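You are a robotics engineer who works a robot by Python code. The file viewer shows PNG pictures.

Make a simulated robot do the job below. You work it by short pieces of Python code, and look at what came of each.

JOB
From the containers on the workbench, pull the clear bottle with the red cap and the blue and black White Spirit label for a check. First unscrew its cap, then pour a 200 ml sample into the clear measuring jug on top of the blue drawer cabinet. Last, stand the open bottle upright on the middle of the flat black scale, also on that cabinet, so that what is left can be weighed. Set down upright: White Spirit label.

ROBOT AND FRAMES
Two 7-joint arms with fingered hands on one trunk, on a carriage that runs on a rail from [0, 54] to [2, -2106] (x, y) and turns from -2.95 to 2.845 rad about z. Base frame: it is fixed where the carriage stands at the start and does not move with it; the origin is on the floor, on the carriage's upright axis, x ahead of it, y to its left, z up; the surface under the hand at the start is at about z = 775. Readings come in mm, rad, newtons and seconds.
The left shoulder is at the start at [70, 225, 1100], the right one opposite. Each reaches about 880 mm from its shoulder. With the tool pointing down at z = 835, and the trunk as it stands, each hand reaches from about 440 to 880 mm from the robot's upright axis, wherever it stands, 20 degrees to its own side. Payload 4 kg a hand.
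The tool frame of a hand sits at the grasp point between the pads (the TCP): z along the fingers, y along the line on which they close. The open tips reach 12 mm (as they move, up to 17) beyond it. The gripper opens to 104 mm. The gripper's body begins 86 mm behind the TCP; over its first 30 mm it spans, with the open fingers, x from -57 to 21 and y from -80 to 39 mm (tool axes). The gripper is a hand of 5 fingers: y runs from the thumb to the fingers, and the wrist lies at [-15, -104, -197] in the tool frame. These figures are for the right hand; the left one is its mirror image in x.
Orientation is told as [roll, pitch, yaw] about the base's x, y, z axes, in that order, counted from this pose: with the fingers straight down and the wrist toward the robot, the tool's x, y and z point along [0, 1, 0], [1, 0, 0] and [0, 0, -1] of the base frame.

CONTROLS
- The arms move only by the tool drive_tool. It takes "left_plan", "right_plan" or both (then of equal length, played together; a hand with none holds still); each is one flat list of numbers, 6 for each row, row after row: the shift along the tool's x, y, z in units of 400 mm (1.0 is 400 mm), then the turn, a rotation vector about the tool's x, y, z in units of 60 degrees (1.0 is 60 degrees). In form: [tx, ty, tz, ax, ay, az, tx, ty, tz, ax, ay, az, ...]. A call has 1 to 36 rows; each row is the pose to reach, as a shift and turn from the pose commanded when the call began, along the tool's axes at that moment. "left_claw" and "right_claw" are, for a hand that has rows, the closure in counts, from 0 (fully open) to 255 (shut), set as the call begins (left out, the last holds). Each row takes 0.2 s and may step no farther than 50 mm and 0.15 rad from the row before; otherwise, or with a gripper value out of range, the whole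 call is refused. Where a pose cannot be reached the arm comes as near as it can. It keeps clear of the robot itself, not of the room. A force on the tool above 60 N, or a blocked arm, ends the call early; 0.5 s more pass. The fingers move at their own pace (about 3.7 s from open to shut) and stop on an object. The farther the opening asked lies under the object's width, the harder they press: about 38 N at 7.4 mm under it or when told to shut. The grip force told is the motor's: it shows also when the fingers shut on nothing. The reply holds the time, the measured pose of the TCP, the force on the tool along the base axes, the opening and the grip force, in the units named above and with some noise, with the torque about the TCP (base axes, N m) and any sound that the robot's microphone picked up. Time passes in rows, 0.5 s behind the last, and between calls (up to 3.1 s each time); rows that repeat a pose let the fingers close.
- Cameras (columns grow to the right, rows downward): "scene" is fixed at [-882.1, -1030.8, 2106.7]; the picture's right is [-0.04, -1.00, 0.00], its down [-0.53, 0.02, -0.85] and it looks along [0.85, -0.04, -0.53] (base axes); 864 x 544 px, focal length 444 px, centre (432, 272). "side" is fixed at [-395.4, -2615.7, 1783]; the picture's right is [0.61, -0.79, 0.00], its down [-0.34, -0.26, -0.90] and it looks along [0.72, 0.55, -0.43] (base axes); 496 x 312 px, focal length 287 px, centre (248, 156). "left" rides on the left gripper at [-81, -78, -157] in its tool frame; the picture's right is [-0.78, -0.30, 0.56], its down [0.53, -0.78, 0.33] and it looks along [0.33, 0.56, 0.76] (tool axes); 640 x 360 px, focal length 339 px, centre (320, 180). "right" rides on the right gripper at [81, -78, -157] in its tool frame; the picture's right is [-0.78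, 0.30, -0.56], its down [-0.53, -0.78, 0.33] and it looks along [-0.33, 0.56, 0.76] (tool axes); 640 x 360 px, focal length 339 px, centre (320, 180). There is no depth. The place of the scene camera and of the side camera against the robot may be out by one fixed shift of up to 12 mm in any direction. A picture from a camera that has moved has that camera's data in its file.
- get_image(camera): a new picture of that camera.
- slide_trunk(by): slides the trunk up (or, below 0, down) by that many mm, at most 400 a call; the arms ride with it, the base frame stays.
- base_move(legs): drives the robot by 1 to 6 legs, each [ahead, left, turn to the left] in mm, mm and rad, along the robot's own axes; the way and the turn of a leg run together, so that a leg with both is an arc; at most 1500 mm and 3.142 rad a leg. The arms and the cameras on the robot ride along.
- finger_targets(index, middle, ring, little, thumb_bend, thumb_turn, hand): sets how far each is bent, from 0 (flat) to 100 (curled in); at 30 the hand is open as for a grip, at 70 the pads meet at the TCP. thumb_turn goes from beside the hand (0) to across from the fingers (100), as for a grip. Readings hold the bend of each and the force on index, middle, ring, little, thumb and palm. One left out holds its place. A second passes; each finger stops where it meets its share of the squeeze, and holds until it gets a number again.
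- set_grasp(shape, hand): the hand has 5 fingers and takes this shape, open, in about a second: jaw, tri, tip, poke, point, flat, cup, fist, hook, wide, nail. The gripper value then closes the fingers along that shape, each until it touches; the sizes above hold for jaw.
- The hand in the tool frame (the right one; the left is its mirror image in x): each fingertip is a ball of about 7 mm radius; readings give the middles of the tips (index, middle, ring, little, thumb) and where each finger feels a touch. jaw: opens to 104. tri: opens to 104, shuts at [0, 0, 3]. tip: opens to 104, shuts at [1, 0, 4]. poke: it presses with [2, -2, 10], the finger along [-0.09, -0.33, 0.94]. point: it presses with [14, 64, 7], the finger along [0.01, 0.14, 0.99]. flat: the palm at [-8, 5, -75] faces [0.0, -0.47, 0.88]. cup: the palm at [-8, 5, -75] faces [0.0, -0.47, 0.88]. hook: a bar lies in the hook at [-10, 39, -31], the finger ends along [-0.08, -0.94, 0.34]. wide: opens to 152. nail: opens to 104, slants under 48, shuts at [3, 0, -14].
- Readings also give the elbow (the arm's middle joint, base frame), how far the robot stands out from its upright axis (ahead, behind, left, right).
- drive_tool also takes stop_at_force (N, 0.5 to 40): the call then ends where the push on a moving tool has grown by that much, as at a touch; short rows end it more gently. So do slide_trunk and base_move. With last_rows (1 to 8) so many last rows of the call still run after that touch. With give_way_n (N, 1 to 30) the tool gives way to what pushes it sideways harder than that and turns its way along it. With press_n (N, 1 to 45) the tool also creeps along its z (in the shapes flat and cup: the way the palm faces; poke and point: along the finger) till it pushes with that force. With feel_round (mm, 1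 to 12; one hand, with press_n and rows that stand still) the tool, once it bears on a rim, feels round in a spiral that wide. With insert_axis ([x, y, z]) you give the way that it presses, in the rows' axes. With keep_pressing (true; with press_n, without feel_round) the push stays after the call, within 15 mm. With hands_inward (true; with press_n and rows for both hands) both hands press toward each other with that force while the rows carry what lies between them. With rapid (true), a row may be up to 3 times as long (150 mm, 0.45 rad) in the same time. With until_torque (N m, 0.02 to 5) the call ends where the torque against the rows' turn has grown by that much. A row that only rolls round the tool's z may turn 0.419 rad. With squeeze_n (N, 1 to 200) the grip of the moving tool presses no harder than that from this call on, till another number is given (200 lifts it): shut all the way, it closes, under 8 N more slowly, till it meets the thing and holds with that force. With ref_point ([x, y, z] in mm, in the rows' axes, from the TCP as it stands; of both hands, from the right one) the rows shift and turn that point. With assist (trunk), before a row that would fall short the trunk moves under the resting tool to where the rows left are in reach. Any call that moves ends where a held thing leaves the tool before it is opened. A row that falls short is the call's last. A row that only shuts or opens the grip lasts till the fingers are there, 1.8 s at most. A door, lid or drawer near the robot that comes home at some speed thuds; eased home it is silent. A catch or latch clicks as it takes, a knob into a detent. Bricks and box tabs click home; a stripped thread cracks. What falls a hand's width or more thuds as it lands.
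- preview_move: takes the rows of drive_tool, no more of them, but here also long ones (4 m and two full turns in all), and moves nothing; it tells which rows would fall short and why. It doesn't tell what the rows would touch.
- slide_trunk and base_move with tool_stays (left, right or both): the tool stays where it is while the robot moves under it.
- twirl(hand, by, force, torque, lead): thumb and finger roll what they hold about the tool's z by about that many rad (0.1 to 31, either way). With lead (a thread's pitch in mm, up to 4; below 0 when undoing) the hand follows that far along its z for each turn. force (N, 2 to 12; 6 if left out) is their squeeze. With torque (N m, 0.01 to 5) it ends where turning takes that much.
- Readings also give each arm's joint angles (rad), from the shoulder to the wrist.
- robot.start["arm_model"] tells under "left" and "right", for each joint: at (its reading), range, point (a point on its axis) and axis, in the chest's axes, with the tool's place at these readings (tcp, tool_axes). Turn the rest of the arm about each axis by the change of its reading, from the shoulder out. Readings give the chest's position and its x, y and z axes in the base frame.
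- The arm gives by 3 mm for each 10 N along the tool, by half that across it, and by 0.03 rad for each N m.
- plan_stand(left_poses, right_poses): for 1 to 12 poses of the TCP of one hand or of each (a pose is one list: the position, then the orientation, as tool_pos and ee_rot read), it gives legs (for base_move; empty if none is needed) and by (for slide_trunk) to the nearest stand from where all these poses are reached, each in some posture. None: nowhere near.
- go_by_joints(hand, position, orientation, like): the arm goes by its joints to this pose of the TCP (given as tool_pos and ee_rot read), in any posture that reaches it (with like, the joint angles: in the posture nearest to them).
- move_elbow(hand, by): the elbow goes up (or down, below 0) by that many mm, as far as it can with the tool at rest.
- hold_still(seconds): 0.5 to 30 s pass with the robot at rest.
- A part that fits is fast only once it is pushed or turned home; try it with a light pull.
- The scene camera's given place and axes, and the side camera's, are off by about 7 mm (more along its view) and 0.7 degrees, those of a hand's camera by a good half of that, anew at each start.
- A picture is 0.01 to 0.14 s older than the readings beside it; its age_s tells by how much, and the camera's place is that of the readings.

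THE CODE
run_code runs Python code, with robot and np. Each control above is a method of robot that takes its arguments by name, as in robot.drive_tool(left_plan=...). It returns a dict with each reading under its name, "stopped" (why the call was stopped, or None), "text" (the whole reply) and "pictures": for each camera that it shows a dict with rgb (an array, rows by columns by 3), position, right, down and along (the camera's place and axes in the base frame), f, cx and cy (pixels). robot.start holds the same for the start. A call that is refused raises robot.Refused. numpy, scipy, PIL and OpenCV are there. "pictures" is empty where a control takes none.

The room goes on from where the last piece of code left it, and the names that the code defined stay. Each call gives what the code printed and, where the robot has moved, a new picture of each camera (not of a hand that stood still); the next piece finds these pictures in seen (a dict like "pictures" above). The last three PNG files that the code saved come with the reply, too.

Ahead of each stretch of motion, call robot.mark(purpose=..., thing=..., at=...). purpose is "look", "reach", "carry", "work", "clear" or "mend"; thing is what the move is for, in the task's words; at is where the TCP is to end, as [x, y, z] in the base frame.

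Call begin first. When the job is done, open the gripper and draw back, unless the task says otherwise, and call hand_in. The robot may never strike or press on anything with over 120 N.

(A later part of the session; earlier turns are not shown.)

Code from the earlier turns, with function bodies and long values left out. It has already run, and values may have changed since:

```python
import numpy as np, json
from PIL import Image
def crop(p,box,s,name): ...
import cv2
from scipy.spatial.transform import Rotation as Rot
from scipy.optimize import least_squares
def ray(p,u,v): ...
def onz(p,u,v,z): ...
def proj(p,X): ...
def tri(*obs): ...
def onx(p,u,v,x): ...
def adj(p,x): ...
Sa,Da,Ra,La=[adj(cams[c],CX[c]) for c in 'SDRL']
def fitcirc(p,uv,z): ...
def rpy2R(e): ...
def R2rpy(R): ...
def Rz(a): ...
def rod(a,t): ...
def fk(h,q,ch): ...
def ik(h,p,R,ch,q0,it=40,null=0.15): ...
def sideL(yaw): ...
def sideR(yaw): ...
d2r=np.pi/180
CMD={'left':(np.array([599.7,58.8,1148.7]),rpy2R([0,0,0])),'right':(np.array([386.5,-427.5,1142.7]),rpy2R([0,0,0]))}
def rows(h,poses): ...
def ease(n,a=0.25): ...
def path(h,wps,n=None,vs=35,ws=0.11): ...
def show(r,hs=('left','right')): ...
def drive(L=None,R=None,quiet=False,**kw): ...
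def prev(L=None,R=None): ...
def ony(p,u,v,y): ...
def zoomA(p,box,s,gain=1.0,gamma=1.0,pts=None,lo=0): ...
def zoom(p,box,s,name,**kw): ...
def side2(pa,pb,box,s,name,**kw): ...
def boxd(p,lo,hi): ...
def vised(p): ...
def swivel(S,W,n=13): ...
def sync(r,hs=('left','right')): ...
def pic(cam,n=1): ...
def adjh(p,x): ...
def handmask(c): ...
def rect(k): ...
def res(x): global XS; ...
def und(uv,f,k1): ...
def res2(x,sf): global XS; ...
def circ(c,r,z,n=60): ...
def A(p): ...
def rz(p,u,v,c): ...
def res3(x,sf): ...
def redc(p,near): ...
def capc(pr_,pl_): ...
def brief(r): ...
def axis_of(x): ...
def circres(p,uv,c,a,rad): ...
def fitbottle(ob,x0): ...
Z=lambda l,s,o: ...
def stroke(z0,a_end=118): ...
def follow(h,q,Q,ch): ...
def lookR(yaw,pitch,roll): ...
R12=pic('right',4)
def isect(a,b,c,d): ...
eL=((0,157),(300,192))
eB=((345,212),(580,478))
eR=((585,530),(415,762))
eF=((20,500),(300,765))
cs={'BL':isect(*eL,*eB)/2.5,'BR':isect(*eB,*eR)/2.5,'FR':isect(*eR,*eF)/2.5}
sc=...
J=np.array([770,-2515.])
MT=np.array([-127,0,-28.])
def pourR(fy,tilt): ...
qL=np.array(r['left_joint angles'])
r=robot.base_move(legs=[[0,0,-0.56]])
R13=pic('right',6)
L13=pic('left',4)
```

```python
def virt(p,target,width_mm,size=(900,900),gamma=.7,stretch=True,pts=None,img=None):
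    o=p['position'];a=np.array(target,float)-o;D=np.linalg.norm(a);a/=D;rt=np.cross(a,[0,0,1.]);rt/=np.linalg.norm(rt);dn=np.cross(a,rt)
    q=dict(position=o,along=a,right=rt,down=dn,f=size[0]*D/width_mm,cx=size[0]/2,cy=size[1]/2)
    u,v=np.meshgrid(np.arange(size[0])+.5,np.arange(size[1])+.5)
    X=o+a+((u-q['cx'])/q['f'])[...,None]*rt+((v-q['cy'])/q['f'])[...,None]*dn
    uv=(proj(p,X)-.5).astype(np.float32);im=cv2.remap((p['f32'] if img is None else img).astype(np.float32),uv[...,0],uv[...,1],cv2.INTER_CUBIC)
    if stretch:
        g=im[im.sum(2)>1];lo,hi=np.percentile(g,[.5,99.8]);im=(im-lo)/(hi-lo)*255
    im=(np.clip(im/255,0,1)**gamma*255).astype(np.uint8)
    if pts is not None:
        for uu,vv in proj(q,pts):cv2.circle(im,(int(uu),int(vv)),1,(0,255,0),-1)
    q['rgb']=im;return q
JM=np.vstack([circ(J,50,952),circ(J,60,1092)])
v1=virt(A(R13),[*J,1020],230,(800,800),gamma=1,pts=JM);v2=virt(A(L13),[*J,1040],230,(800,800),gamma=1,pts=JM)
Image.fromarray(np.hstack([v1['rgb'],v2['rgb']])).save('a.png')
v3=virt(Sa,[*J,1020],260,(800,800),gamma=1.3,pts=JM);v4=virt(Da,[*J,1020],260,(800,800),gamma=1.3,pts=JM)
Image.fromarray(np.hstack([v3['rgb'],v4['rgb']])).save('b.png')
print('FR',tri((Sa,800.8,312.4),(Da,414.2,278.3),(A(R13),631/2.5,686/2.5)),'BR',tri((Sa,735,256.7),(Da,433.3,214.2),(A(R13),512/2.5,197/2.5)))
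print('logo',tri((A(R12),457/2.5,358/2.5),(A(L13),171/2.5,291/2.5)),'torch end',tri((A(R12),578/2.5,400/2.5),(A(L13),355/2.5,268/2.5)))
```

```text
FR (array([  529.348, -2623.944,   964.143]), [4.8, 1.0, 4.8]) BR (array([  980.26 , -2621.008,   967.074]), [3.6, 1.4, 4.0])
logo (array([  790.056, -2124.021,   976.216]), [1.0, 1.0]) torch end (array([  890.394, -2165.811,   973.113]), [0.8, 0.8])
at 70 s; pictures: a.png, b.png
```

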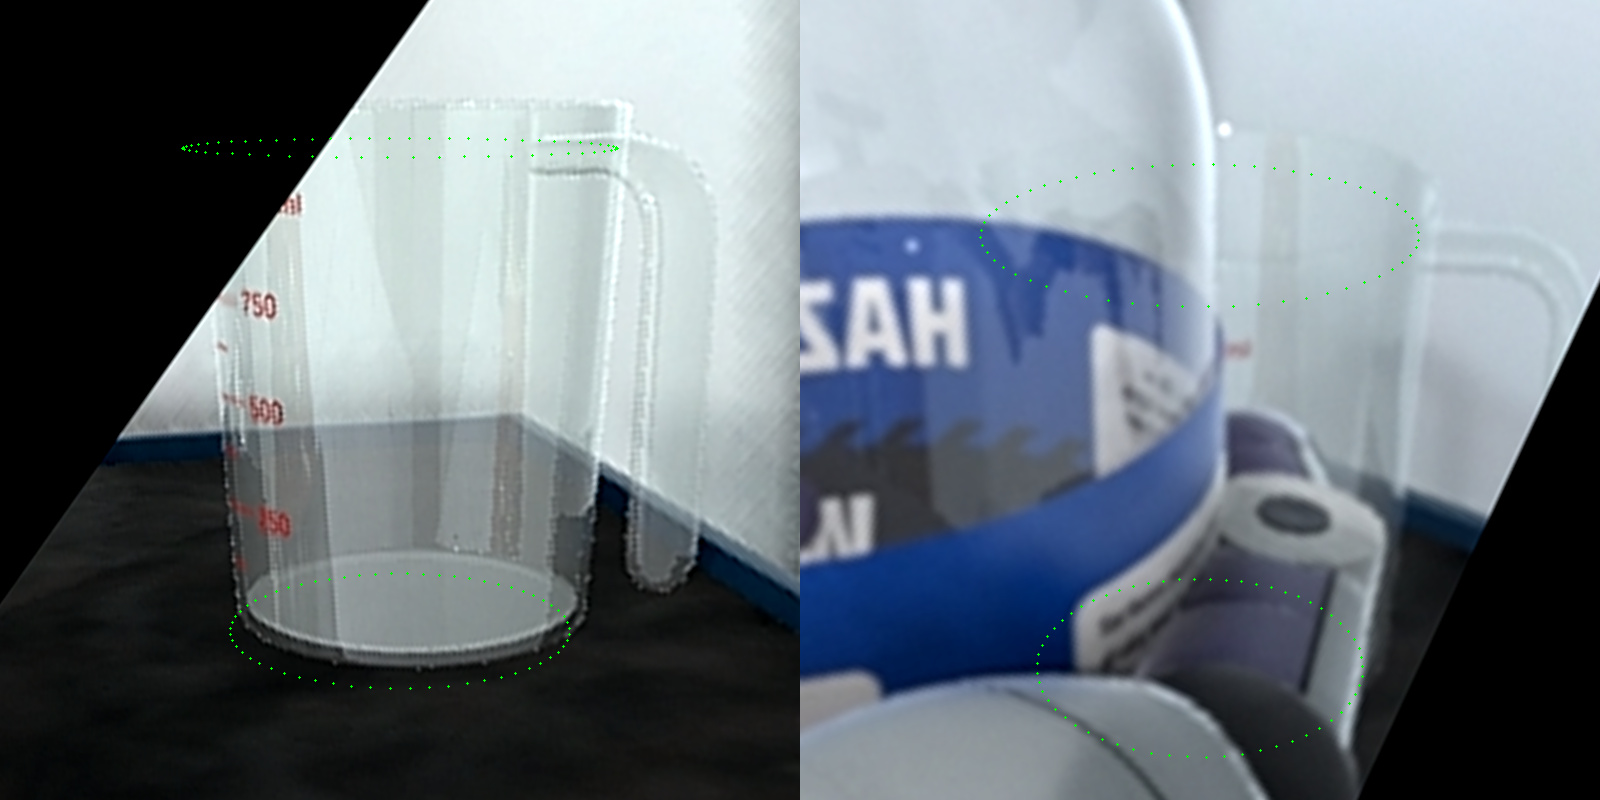

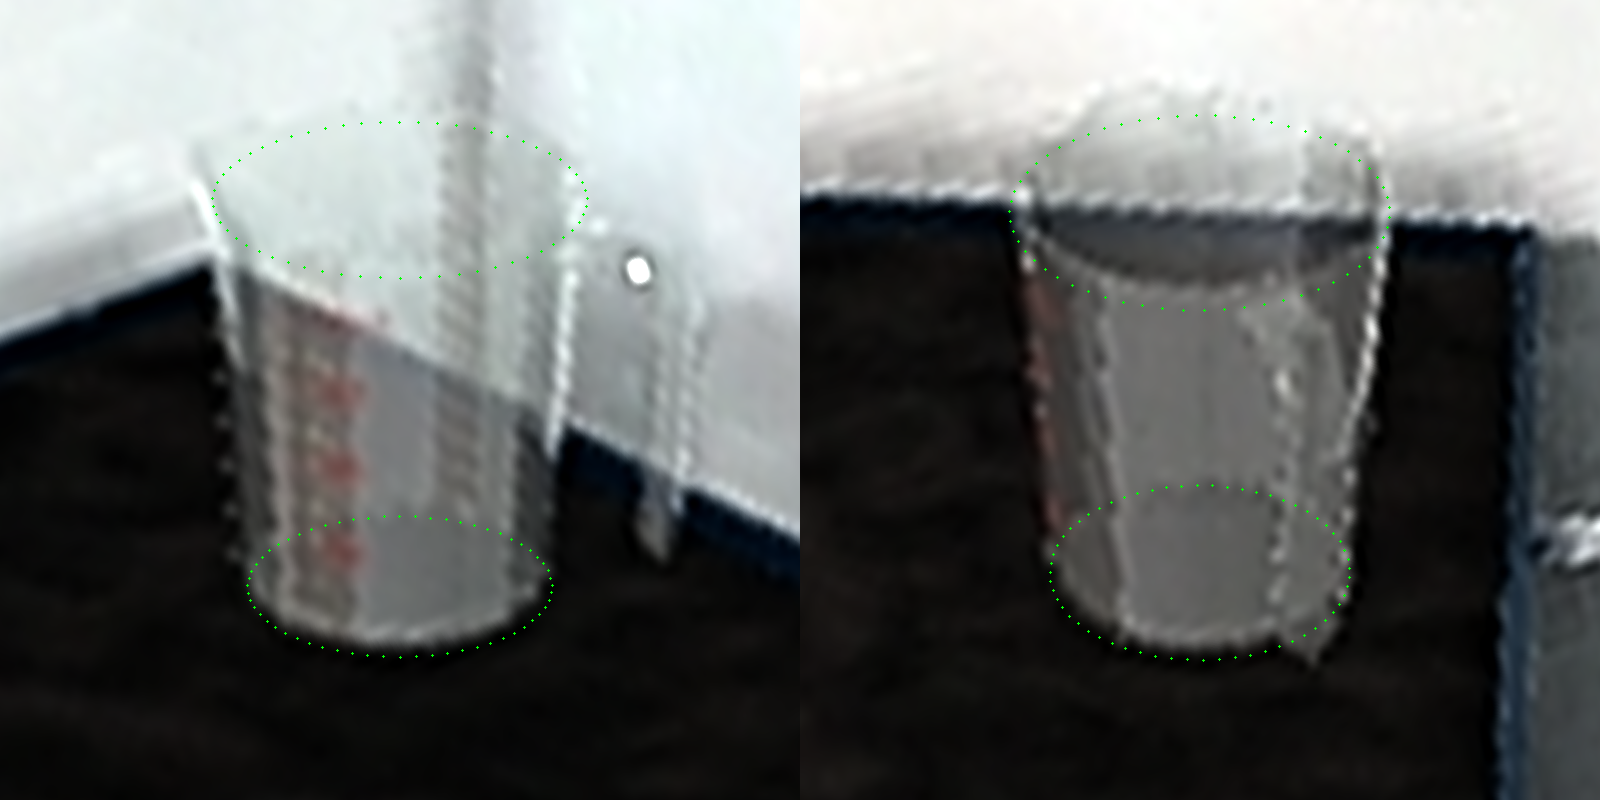

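```python
J=np.array([770,-2518.]);ZR=1105
# bottle in the left tool frame
pl=np.array(r['left_tool_pos']);Rl=rpy2R(r['left_ee_rot'])
lab=Z([(668,420),(680,490),(715,570),(770,645),(830,700),(880,724),(925,690),(922,620),(885,540),(830,465),(770,405),(715,378)],2.5,0)
mou=Z([(1335,105),(1375,122),(1412,162),(1436,205),(1442,235),(1432,258)],2.5,0)
def g(x):
    a=axis_of(x);return np.r_[circres(A(L13),lab,x[:3]+a*137.5,a,37.6),circres(A(L13),mou,x[:3]+a*243.5,a,x[5])]
s=least_squares(g,np.r_[pl+Rl@[116,1,-28],0,0,13.5],x_scale=[1,1,1,.01,.01,1]);a=axis_of(s.x)
print(s.x,s.fun.std(),'base',Rl.T@(s.x[:3]-pl),'mouth',Rl.T@(s.x[:3]+a*243.5-pl))
pp=np.array([498.3,-221.6,891.7]);RR=rpy2R([-1.578,-.004,.242]);print('cap from grips',RR.T@(np.array([490.7,-192.8,1019])-pp))
prof=np.array([(4,35),(8,36.4),(156,36.4),(165,35),(177,29.2),(188,22.5),(200.5,15.6),(206,13),(211,11.8),(243,11.8)])
hs=np.arange(4.25,243,.5);rs=np.interp(hs,*prof.T)
def Vol(t,head=0):
    t=t*d2r;lip=243*np.cos(t)-11.8*np.sin(t)+head
    d=np.clip((lip-hs*np.cos(t))/np.sin(t)/rs,-1,1)
    return (rs**2*(np.pi-np.arccos(d)+d*np.sqrt(1-d*d))).sum()*.5/1000
print('V0',[(h,round((np.pi*rs[hs<h]**2).sum()*.5/1000)) for h in(84,87,90,243)])
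for t in range(66,90,1):print(t,[round(Vol(t,h)) for h in(0,2,5)],end=' | ')
```

```text
[  589.645 -2247.798  1051.102     0.008     0.006    14.032] 1.2669059636079585 base [115.666  -1.084 -26.441] mouth [-127.823    1.227  -26.607]
cap from grips [-127.512    0.032  -28.864]
V0 [(84, 332), (87, 345), (90, 357), (243, 765)]
66 [736, 743, 752] | 67 [731, 739, 749] | 68 [725, 734, 746] | 69 [719, 729, 741] | 70 [712, 722, 736] | 71 [704, 715, 731] | 72 [695, 707, 724] | 73 [685, 698, 716] | 74 [673, 688, 708] | 75 [660, 676, 698] | 76 [644, 662, 686] | 77 [626, 645, 672] | 78 [605, 626, 656] | 79 [579, 603, 636] | 80 [551, 576, 612] | 81 [520, 546, 585] | 82 [488, 515, 555] | 83 [455, 482, 523] | 84 [421, 449, 491] | 85 [386, 414, 457] | 86 [352, 380, 423] | 87 [317, 345, 388] | 88 [283, 311, 353] | 89 [249, 276, 319] |
at 70 s; pictures: none, as the robot has not moved
```

```python
for t in np.arange(89,96,1):print(t,[round(Vol(t,h)) for h in(0,2,5)],end=' | ')
hd=-0.556;o_=np.array([2.8,-2102.5,0]);ch=[2.8,-2102.5,1301,hd]
for h in('left','right'):
    p_,R_=CMD[h];print('\n',h,o_+Rz(hd)@p_,R2rpy(Rz(hd)@R_),r[h+'_tool_pos'],r[h+'_ee_rot'])
CMD['left']=(np.array([601.2,-2272.2,1167.4]),rpy2R([-1.573,-.0007,.4085]));CMD['right']=(np.array([444.3,-2536,1066.1]),rpy2R([-.327,-.679,-.15]))
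MT=np.array([-127.6,0.6,-27.6]);BT=np.array([116,-.5,-27.])
SP=np.array([(9,31,4,9),(-8,31,4,9),(0,-33,3,9),(0,-42,-20,12),(0,-50,-60,18),(0,-50,-85,25),(10,38,-35,12),(10,25,-70,15),(-45,25,-70,15),(-35,-5,-55,12),(-35,-25,-105,28),(0,-25,-105,28),(-15,-70,-152,42),(-15,-104,-197,60),(85,-86,-168,26),(50,-90,-175,20)],float)
def sph(h,p,R):
    c=SP[:,:3]*([-1,1,1] if h=='left' else 1);return np.c_[p+c@R.T,SP[:,3]]
def bott(p,R):
    t=np.linspace(0,2*np.pi,24,endpoint=False);o=[]
    for h in np.r_[0:243:8,243]:
        c=BT+(MT-BT)*h/243;rad=np.interp(h,[0,156,165,177,188,200,208,215,222,226,243],[37.6,37.6,36.2,30.3,23.5,16.7,14,17.8,17,15,14])
        o.append(c+rad*np.c_[0*t,np.cos(t),np.sin(t)])
    return p+np.vstack(o)@R.T
ha=np.array([np.cos(207*d2r),np.sin(207*d2r)])
JP=np.vstack([circ(J,51+9.5*k,958+147*k,48) for k in np.linspace(0,1,12)]+[np.array([[*(J+ha*rr),z] for rr in(80,100,116) for z in np.arange(980,1100,10)])])
from scipy.spatial.distance import cdist
def cabd(s_):return min(boxd(c[:3],(528,-2625,0),(985,-1945,966))-c[3] for c in s_)
FY=-15;dm=np.array([np.cos((FY-90)*d2r),np.sin((FY-90)*d2r)])
def pourP(t,back=16,z=1139):
    R=pourR(FY,t);return (np.r_[J-dm*back,z]-R@MT,R)
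Lq=path('left',[pourP(28,85,1275),pourP(56,40,1212),pourP(80,16,1146)],n=22,ws=.1)
print('bottle-jug',[round(cdist(bott(*k),JP).min()) for k in Lq+[pourP(86),pourP(93)]],'hand-jug',min((cdist(sph('left',*k)[:,:3],JP).min(1)-SP[:,3]).min() for k in Lq+[pourP(93)]))
CAMR=np.array([81,-78,-157.]);Rr0=rpy2R(r['right_ee_rot']);CA={k:Rr0.T@R13[k] for k in('right','down','along')}
hm=handmask('R');key=np.vstack([circ(J,51,958,12),circ(J,60,1105,12),[[*(J-dm*16),1150]]])
best=[]
for az in(132,138,144):
 for D in(250,270,290):
  for zc in(1030,1045,1060):
   for off in(0,5,10,15):
    for pit in(-12,-6,0):
     for rol in(-15,-5,5):
        R=lookR(az-180-off,pit,rol);c=np.r_[J+D*np.array([np.cos(az*d2r),np.sin(az*d2r)]),zc];p_=c-R@CAMR
        q=dict(position=c,f=339.2,cx=320,cy=180,**{k:R@CA[k] for k in CA});uv=proj(q,key)
        if uv.min()<2 or uv[:,1].max()>358:continue
        vis=hm[uv[:,1].astype(int),uv[:,0].astype(int)].mean();s_=sph('right',p_,R)
        dj=(cdist(s_[:,:3],JP).min(1)-s_[:,3]).min();dc=cabd(s_);sl=sph('left',*pourP(90));dl=(cdist(s_[:,:3],sl[:,:3])-s_[:,3:4]-sl[:,3]).min()
        if vis>.95 and dj>28 and dc>22 and dl>25:best.append((D+2*az+.7*zc,az,D,zc,off,pit,rol,round(dj),round(dc),round(dl)))
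for b in sorted(best)[:8]:print(b)
```

```text
89 [249, 276, 319] | 90 [216, 243, 284] | 91 [184, 210, 251] | 92 [154, 178, 218] | 93 [125, 148, 186] | 94 [98, 119, 155] | 95 [73, 93, 127] | 
 left [  602.149 -2274.782  1170.   ] [-1.571  0.     0.404] [601.1, -2271.5, 1166.8] [-1.572, 0.0, 0.409]

 right [  444.445 -2536.955  1066.938] [-0.332 -0.681 -0.147] [444.4, -2535.0, 1065.9] [-0.329, -0.68, -0.15]
bottle-jug [223, 210, 189, 163, 133, 105, 84, 72, 66, 64, 63, 60, 55, 49, 41, 34, 28, 22, 17, 13, 11, 11, 11, 17] hand-jug 45.447538673278835
(1265.5, 132, 270, 1045, 0, -6, 5, 39, 33, 30)
(1267.0, 138, 270, 1030, 0, -12, 5, 33, 28, 40)
(1275.0, 132, 290, 1030, 0, -12, 5, 56, 26, 27)
(1277.5, 138, 270, 1045, 0, -12, -5, 31, 26, 41)
(1277.5, 138, 270, 1045, 0, -12, 5, 34, 40, 29)
(1277.5, 138, 270, 1045, 0, -6, 5, 31, 33, 40)
(1285.5, 132, 290, 1045, 0, -12, -5, 53, 24, 27)
(1285.5, 132, 290, 1045, 0, -6, 5, 54, 33, 25)
at 70 s; pictures: none, as the robot has not moved
```

```python
az=136;Rk=lookR(az-180,-8,3);ck=np.r_[J+272*np.array([np.cos(az*d2r),np.sin(az*d2r)]),1040];pk=ck-Rk@CAMR;print(pk)
Lq=path('left',[pourP(28,85,1275),pourP(56,40,1215),pourP(79,16,1152)],n=24,ws=.1)
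Rq=[CMD['right']]*4+path('right',[(pk,Rk)],n=20)
oL=follow('left',np.array(r['left_joint angles']),Lq,ch);oR=follow('right',np.array(r['right_joint angles']),Rq,ch)
def arm(P):return np.array([[*(P[3]+(P[5]-P[3])*k),rr] for k,rr in((0,75),(.25,55),(.5,52),(.75,50))])
for a,b,ka,kb in list(zip(Lq,Rq,oL,oR))[1::2]:
    sl=np.vstack([sph('left',*a),arm(ka[2])]);sr=np.vstack([sph('right',*b),arm(kb[2])])
    print(round((cdist(sl[:,:3],sr[:,:3])-sl[:,3:4]-sr[:,3]).min()),round((cdist(bott(*a),sr[:,:3])-sr[:,3]).min()),round(cabd(sl)),round(cabd(sr)),round((cdist(sr[:,:3],JP).min(1)-sr[:,3]).min()),round(bott(*a)[:,0].max()),ka[0].round(2),kb[2][3].round())
print(prev(Lq+[pourP(86),pourP(94)],Rq+[Rq[-1]]*2))
```

```text
[  642.529 -2509.693  1036.347]
185 250 117 118 188 643 [ 0.35  0.61 -0.58  2.13  2.65  0.96 -0.53] [  -32. -2507.  1010.]
182 256 91 118 188 687 [ 0.49  0.57 -0.63  1.97  2.67  0.94 -0.56] [  -32. -2508.  1011.]
187 271 68 115 183 753 [ 0.65  0.47 -0.66  1.69  2.66  0.88 -0.65] [  -28. -2504.  1009.]
192 287 71 103 168 815 [ 0.78  0.32 -0.63  1.38  2.58  0.79 -0.75] [  -15. -2491.  1003.]
170 284 83 81 145 852 [ 0.85  0.19 -0.55  1.15  2.44  0.72 -0.84] [    7. -2470.   997.]
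134 261 87 61 121 861 [ 0.85  0.13 -0.48  1.09  2.35  0.71 -0.98] [   29. -2450.   994.]
105 233 87 49 99 865 [ 0.84  0.11 -0.45  1.09  2.33  0.69 -1.18] [   52. -2435.   995.]
78 205 88 44 78 868 [ 0.83  0.1  -0.43  1.09  2.31  0.67 -1.36] [   76. -2427.  1002.]
55 176 89 39 60 871 [ 0.83  0.09 -0.42  1.08  2.29  0.67 -1.53] [  102. -2425.  1015.]
40 148 90 35 45 872 [ 0.83  0.08 -0.42  1.06  2.27  0.66 -1.66] [  131. -2424.  1032.]
34 128 91 32 38 872 [ 0.83  0.07 -0.41  1.05  2.25  0.66 -1.75] [  151. -2425.  1048.]
31 121 92 31 37 872 [ 0.83  0.06 -0.39  1.05  2.24  0.65 -1.78] [  159. -2429.  1056.]
every row is in reach
left fingertips at the last pose, as now bent (base frame): [[844.0, -2395.0, 1151.0], [847.0, -2380.0, 1151.0], [849.0, -2363.0, 1156.0], [849.0, -2349.0, 1172.0], [812.0, -2377.0, 1106.0]]
right fingertips at the last pose, as now bent (base frame): [[662.0, -2516.0, 1062.0], [651.0, -2528.0, 1063.0], [589.0, -2491.0, 1059.0], [576.0, -2494.0, 1062.0], [631.0, -2502.0, 1007.0]]
at 70 s; pictures: scene, side
```

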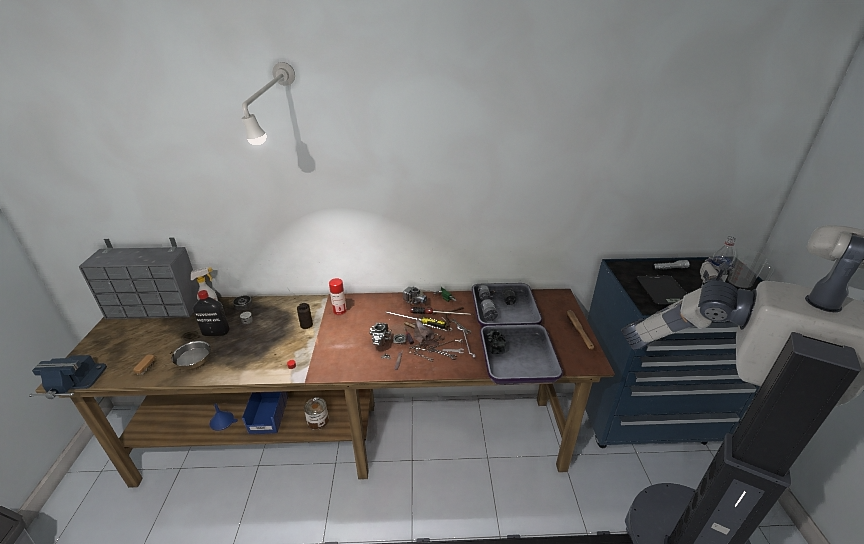

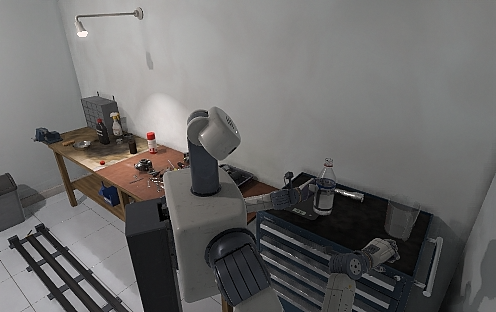

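```python
Lq=path('left',[pourP(28,85,1275),pourP(56,36,1215),pourP(77,16,1157)],n=26,ws=.1)
Rq=[CMD['right']]*4+path('right',[(pk,Rk)],n=22)
robot.mark(purpose='work',thing='pour 200 ml from the bottle into the measuring jug',at=[float(v) for v in pourP(92)[0]])
r=drive(Lq,Rq)
R14=pic('right',8);L14=pic('left',4);D14=pic('side',4)
JM=np.vstack([circ(J,51,958),circ(J,60,1105)])
pl=np.array(r['left_tool_pos']);Rl=rpy2R(r['left_ee_rot']);print('mouth',pl+Rl@MT,'tilt',np.degrees(np.arccos((Rl@(MT-BT))[2]/np.linalg.norm(MT-BT))))
v1=virt(A(R14),[*J,1060],260,(1000,1100),gamma=1,pts=np.vstack([JM,bott(pl,Rl)[-24:]]));Image.fromarray(v1['rgb']).save('a.png')
zoom(L14,(200,0,640,360),3,'b.png',gamma=.8,pts=proj(A(L14),JM))
```

```text
t 76.5 stopped: None
   left_tool_pos: [823.6, -2389.8, 1113.0]
   left_ee_rot: [-0.361, -0.889, 0.027]
   left_ft_force: [0.4, 0.2, -3.6]
   left_torque: [-0.19, -0.03, -0.01]
   left_opening: 45.9
   left_finger_force: 29.8
   left_shape: jaw
   left_bend: [54.0, 57.0, 55.0, 50.0, 50.0, 100.0]
   left_finger forces: [19.2, 1.9, 4.2, 7.5, 33.8, 0.0]
   left_fingertips: [[-5.9, 28.2, 2.5], [11.2, 25.6, 2.5], [26.7, 27.8, -0.1], [42.0, 36.5, -12.3], [-0.5, -30.0, 1.7]]
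   left_touch: [[-7.3, 33.5, -21.8], [11.4, 24.1, -4.3], [27.1, 24.7, -4.9], [46.7, 31.6, -41.3], [-1.2, -33.9, -25.5]]
   left_joint angles: [1.016, 0.295, -0.97, 1.059, 2.536, 0.876, -1.428]
   left_elbow: [468.0, -2026.3, 1137.0]
   right_tool_pos: [642.6, -2511.0, 1037.4]
   right_ee_rot: [-0.106, -1.061, -0.683]
   right_ft_force: [-0.2, 0.5, -1.6]
   right_torque: [0.02, -0.01, 0.02]
   right_opening: 49.4
   right_finger_force: 0.1
   right_shape: tri
   right_bend: [51.0, 51.0, 95.0, 96.0, 51.0, 100.0]
   right_finger forces: [0.0, 0.0, 0.0, 0.0, 0.0, 0.1]
   right_fingertips: [[9.6, 31.5, 4.1], [-7.9, 31.8, 4.4], [-24.8, -6.9, -55.4], [-35.3, -8.0, -62.6], [0.7, -33.6, 3.1]]
   right_joint angles: [0.719, -0.045, -0.895, 1.063, -1.21, -0.995, 1.588]
   right_elbow: [155.7, -2426.8, 1054.4]
   left joints allow a turn about the tool's z of: [2.618, -1.396]
   right joints allow a turn about the tool's z of: [0.524, -3.491]
   robot x, y, heading: [2.7, -2103.0, -0.556]
   stands out: [881.0, 1362.0, 2085.0, 288.0]
   chest position: [3.1, -2102.0, 1301.7]
   stops so far: 1
mouth [  771.915 -2500.863  1158.14 ] tilt 76.84746947056404
at 77 s; pictures: scene, right, left, side, a.png, b.png
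```

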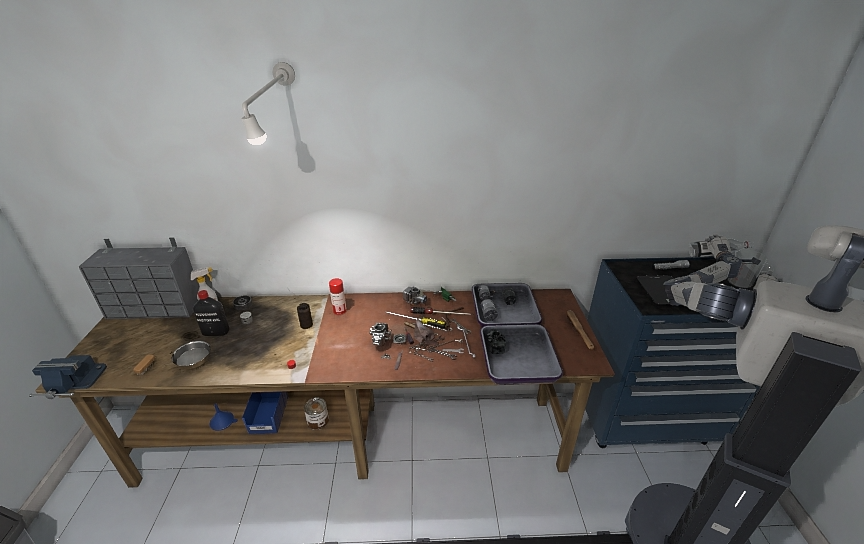

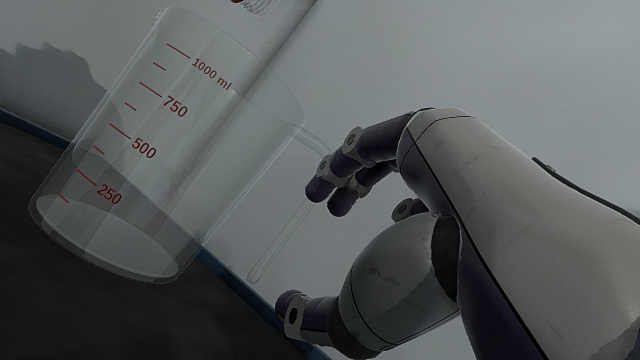

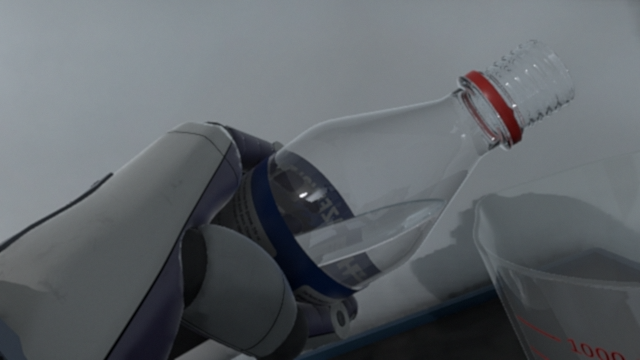

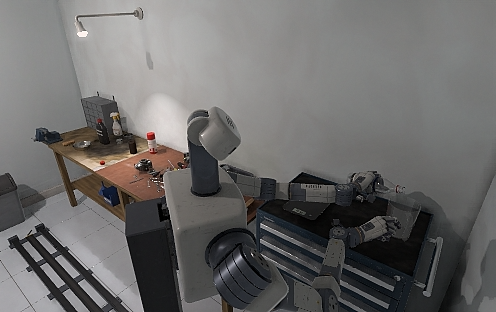

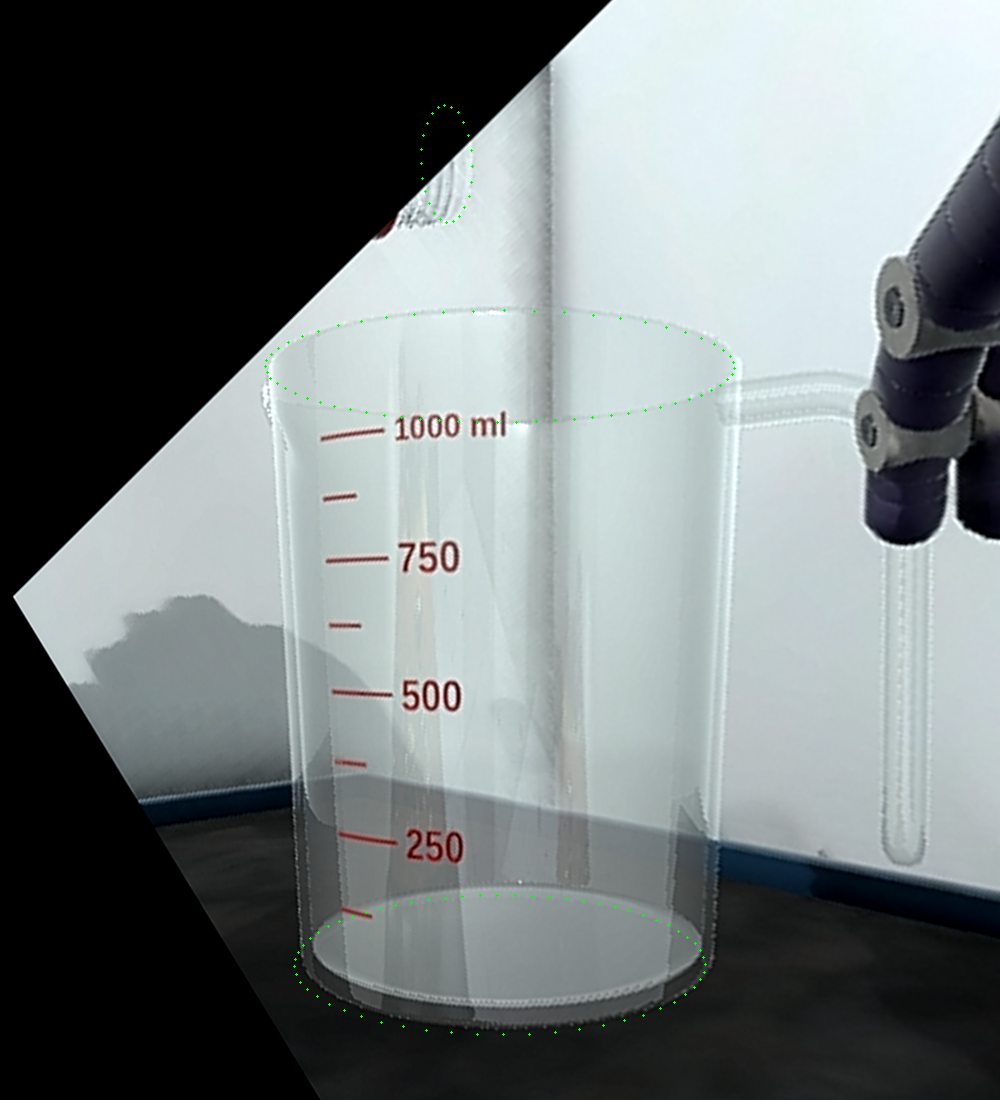

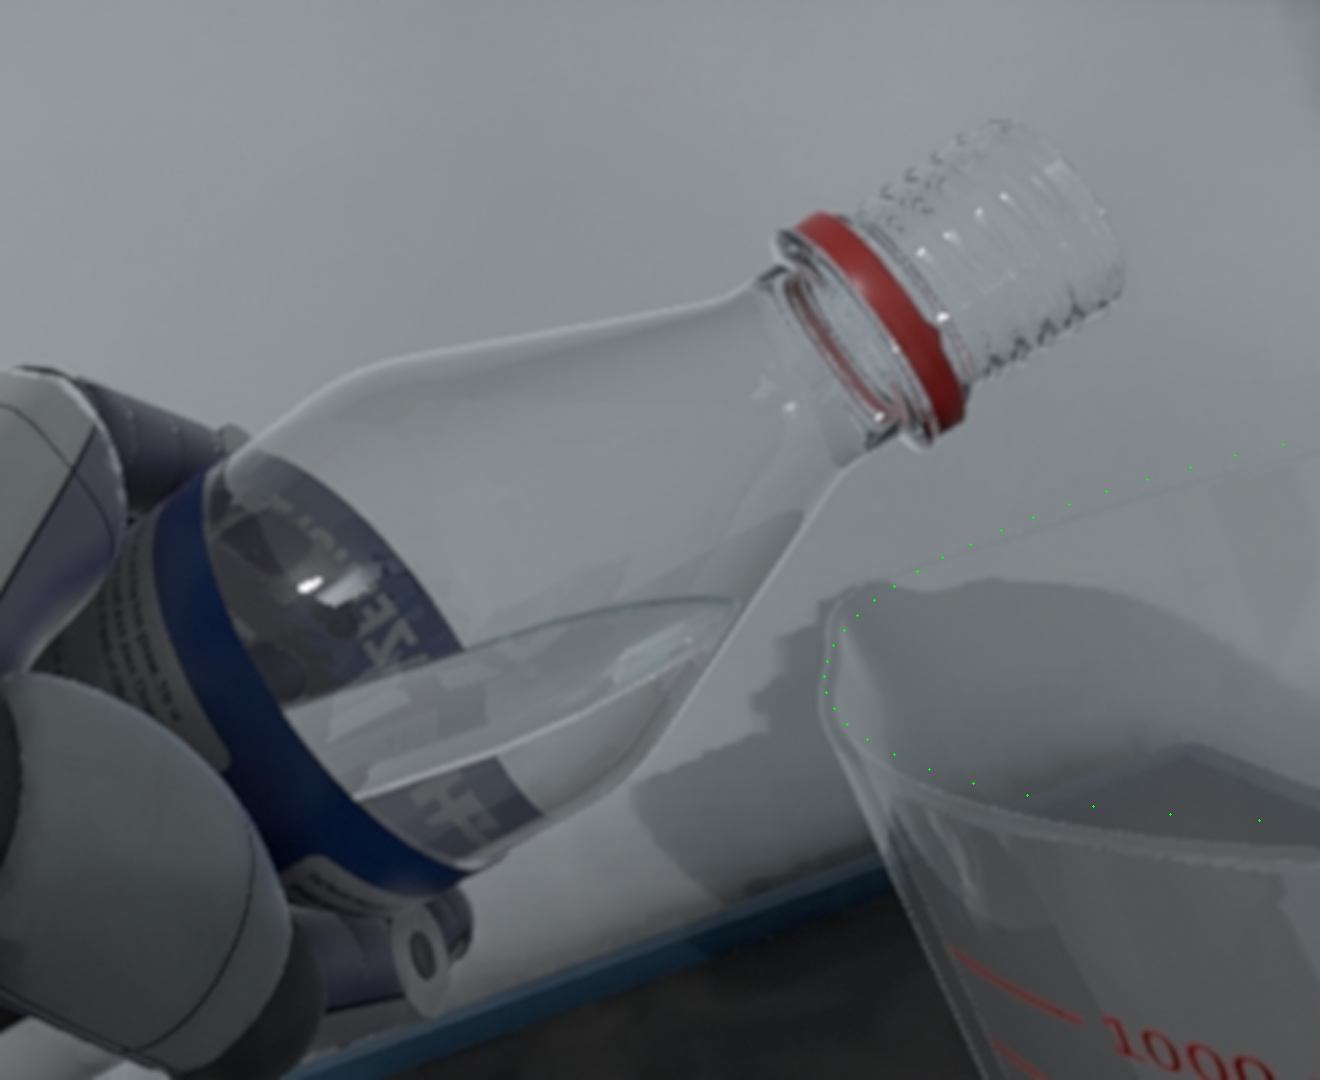

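```python
vq={k:v for k,v in v1.items()}
flo=[(313,945),(350,980),(430,1000),(500,1004),(600,996),(680,972),(701,945),(660,905),(580,890),(500,886),(420,893),(350,913)]
rim=[(268,365),(330,328),(420,311),(500,308),(600,314),(680,330),(740,362)]
def g(x):
    a=axis_of(x);c=x[:3]
    return np.r_[circres(vq,flo,c,a,x[5]),circres(vq,rim,c+a*x[7],a,x[6]),(x[6]-60.5)*2,x[3]*200,x[4]*200]
s=least_squares(g,[*J,962,0,0,48,60,143],x_scale=[1,1,1,.01,.01,1,1,1]);JX=s.x;print(JX,s.fun.std());ja=axis_of(JX)
slope=(JX[6]-2.2-JX[5])/JX[7]
def wallh(q,u,v,extra):
    o,d=ray(q,u,v);t=np.arange(150,330,.02);X=o+t[:,None]*d-JX[:3];h=X@ja;rr=np.linalg.norm(X-h[:,None]*ja,axis=1)
    i=np.argmax(rr<JX[5]+slope*h+extra);return h[i]
mk={125:[(371,916),(343,910)],250:[(396,843),(339,834)],375:[(366,765),(335,762)],500:[(391,695),(332,692)],750:[(388,559),(327,562)],1000:[(384,430),(322,439)]}
MH={v:np.mean([wallh(vq,*uv,2.2) for uv in l]) for v,l in mk.items()}
gv=lambda h:np.pi*(JX[5]**2*h+JX[5]*slope*h*h+slope**2*h**3/3)/1000
print({v:(round(h,1),round(gv(h))) for v,h in MH.items()})
cf=np.polyfit(list(MH),list(MH.values()),2);hV=lambda v:np.polyval(cf,v);print(hV(0),hV(200))
def lev(v,n=90):
    h=hV(v);e1=np.cross(ja,[0,1,0]);e1/=np.linalg.norm(e1);e2=np.cross(ja,e1);t=np.linspace(0,2*np.pi,n,endpoint=False)
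    return JX[:3]+ja*h+(JX[5]+slope*h)*(np.outer(np.cos(t),e1)+np.outer(np.sin(t),e2))
RA=A(R14)
def jugview(name,vs=(100,150,200),n=4):
    p=pic('right',n);q=dict(RA);q['f32']=p['f32']
    a=virt(q,[*J,1062],190,(600,800),gamma=.8)['rgb'];b=virt(q,[*J,985],125,(1000,800),gamma=.8,pts=np.vstack([lev(v,60) for v in vs]))['rgb']
    Image.fromarray(np.hstack([a,b])).save(name);return p
# liquid tip in the bottle at this tilt
a=(Rl@(MT-BT))/243.6;o,d=ray(A(L14),200+738/3,603/3);nrm=np.cross(a,[0,0,1]);X=o+d*((pl+Rl@MT-o)@nrm)/(d@nrm)
hh=(X-pl-Rl@BT)@a;print('tip h',hh,'V',Vol(76.85,hh*np.cos(76.85*d2r)-np.interp(hh,*prof.T)*np.sin(76.85*d2r)-(243*np.cos(76.85*d2r)-11.8*np.sin(76.85*d2r))))
```

```text
[  767.309 -2517.99    962.99      0.014    -0.004    47.948    60.5     141.463] 1.2692608085746813
{125: (np.float64(16.2), 120), 250: (np.float64(32.4), 246), 375: (np.float64(48.0), 373), 500: (np.float64(63.1), 501), 750: (np.float64(91.4), 756), 1000: (np.float64(118.2), 1017)}
-0.33666286157989667 25.99401387106086
tip h 187.09954123842243 V 351.0361377620755
at 77 s; pictures: none, as the robot has not moved
```

```python
def tiltof(r):
    return round(float(np.degrees(np.arccos((rpy2R(r['left_ee_rot'])@(MT-BT))[2]/np.linalg.norm(MT-BT)))),2)
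ts=[78,80,82,83.7,85,86,86.7,87.3,87.8,88.3,88.7,89.1,89.5]
Q=[pourP(t,13,np.interp(t,[77,86],[1157,1141])) for t in ts]
r=drive(Q,quiet=True);brief(r);print(tiltof(r))
Ra1=jugview('a.png',(50,100,200))
```

```text
t 79.5 stop None
  left [826.6, -2387.9, 1123.6] [-0.016, -0.928, -0.245] F [-0.2, 0.1, -4.8] T [-0.09, -0.06, -0.05] op 41.3 [25.9, 5.0, 2.9, 4.5, 41.7, 0.1] [[-8.2, 33.0, -22.0], [10.4, 21.6, -2.2], [28.3, 23.6, -5.1], [47.0, 30.0, -40.8], [-0.9, -33.0, -19.0]]
  right [643.3, -2510.8, 1036.8] [-0.106, -1.061, -0.683] F [0.2, 0.1, 0.6] T [-0.02, -0.01, 0.0] op 49.4 [0.0, 0.0, 0.1, 0.1, 0.0, 0.0] None
89.16
at 80 s; pictures: scene, left, side, a.png
```

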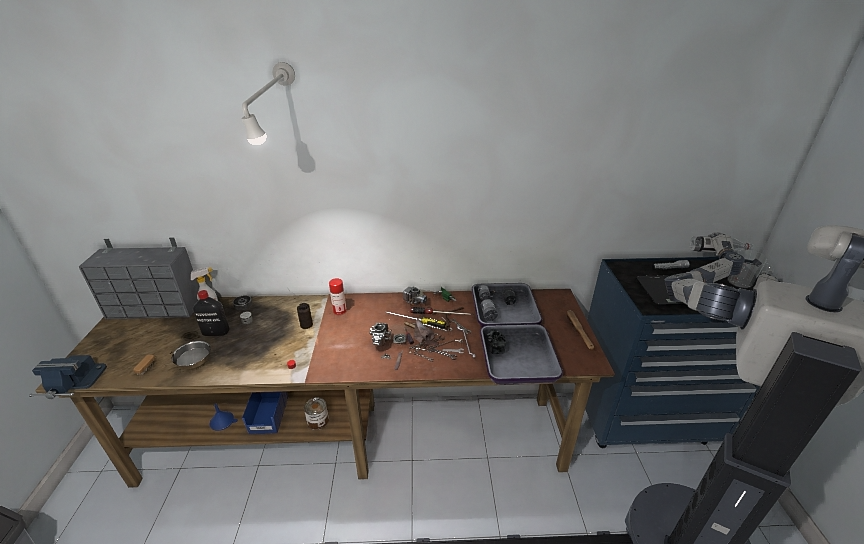

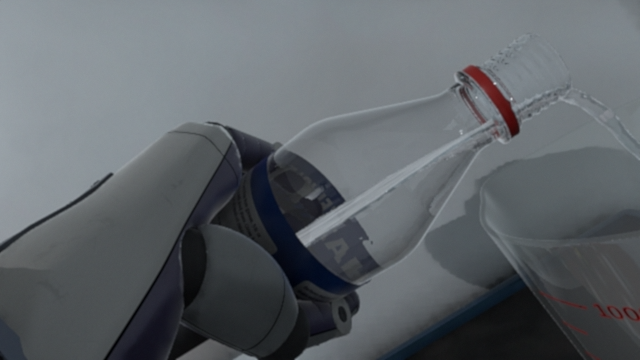

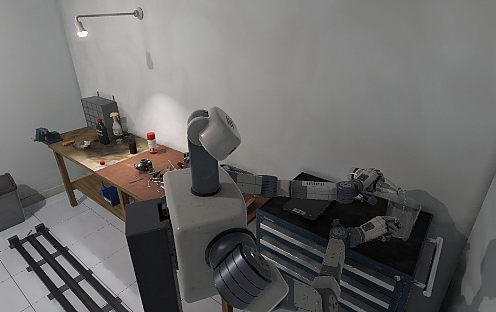

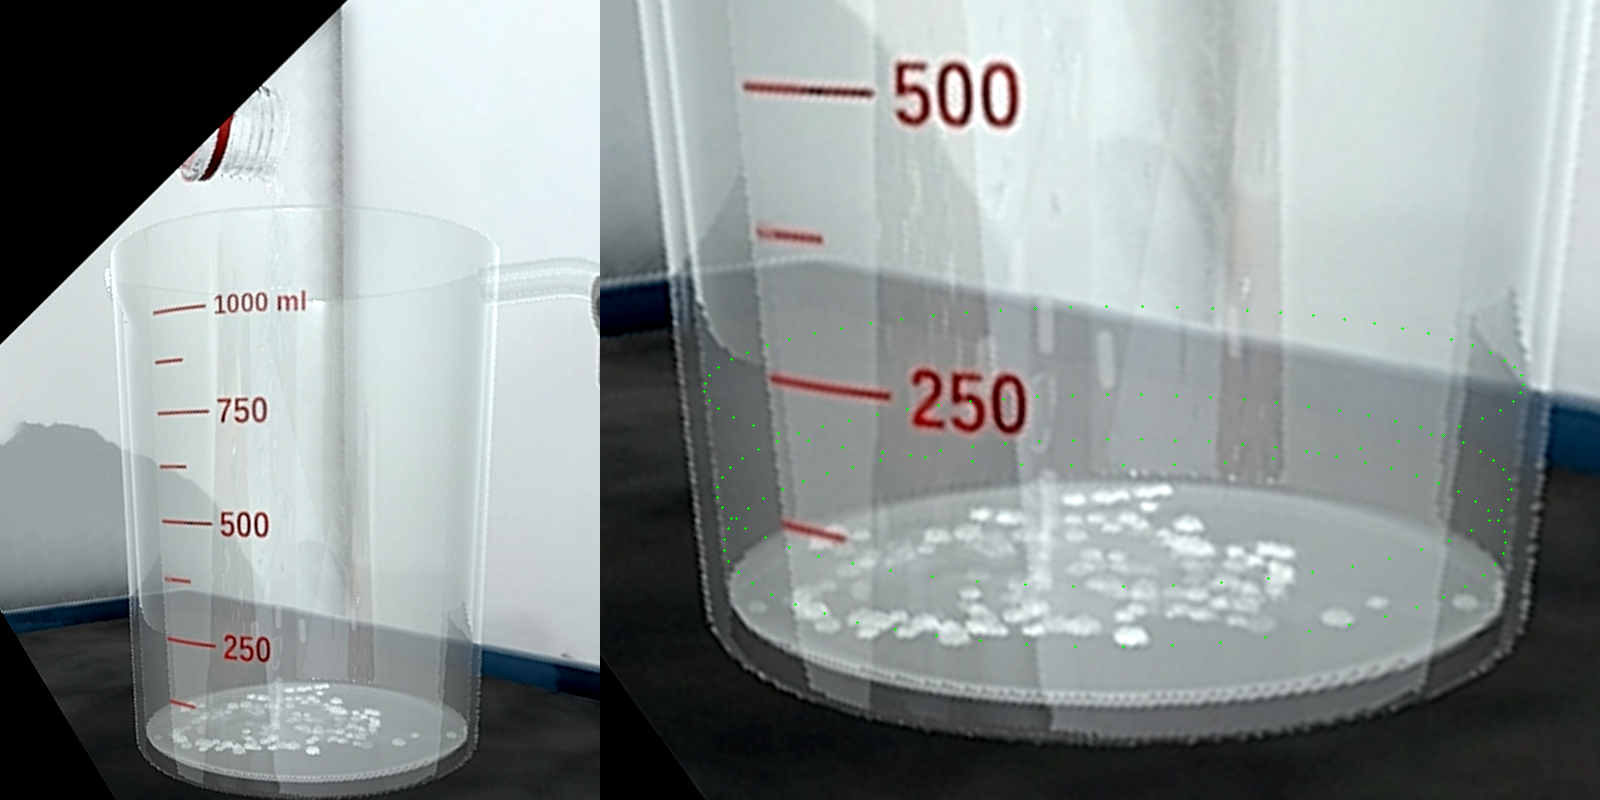

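```python
Q=[pourP(t,13,1140) for t in np.linspace(89.5,91.5,9)[1:]]
r=drive(Q,quiet=True);brief(r);print(tiltof(r))
Ra2=jugview('a.png',(100,200),n=2);La2=pic('left',2)
```

```text
t 84.8 stop None
  left [826.9, -2385.5, 1126.2] [0.041, -0.926, -0.296] F [-0.7, 0.1, -4.1] T [-0.07, -0.08, -0.01] op 41.3 [25.9, 5.3, 3.0, 4.5, 41.4, 0.0] [[-7.8, 34.5, -22.0], [11.5, 21.7, -2.8], [27.1, 23.8, -5.3], [46.8, 30.5, -40.7], [-1.4, -33.3, -18.8]]
  right [643.2, -2510.7, 1036.8] [-0.106, -1.061, -0.683] F [-0.2, 1.0, -0.8] T [-0.03, -0.01, -0.02] op 49.4 [0.1, 0.1, 0.0, 0.1, 0.0, 0.0] None
91.12
at 86 s; pictures: scene, left, side, a.png
```

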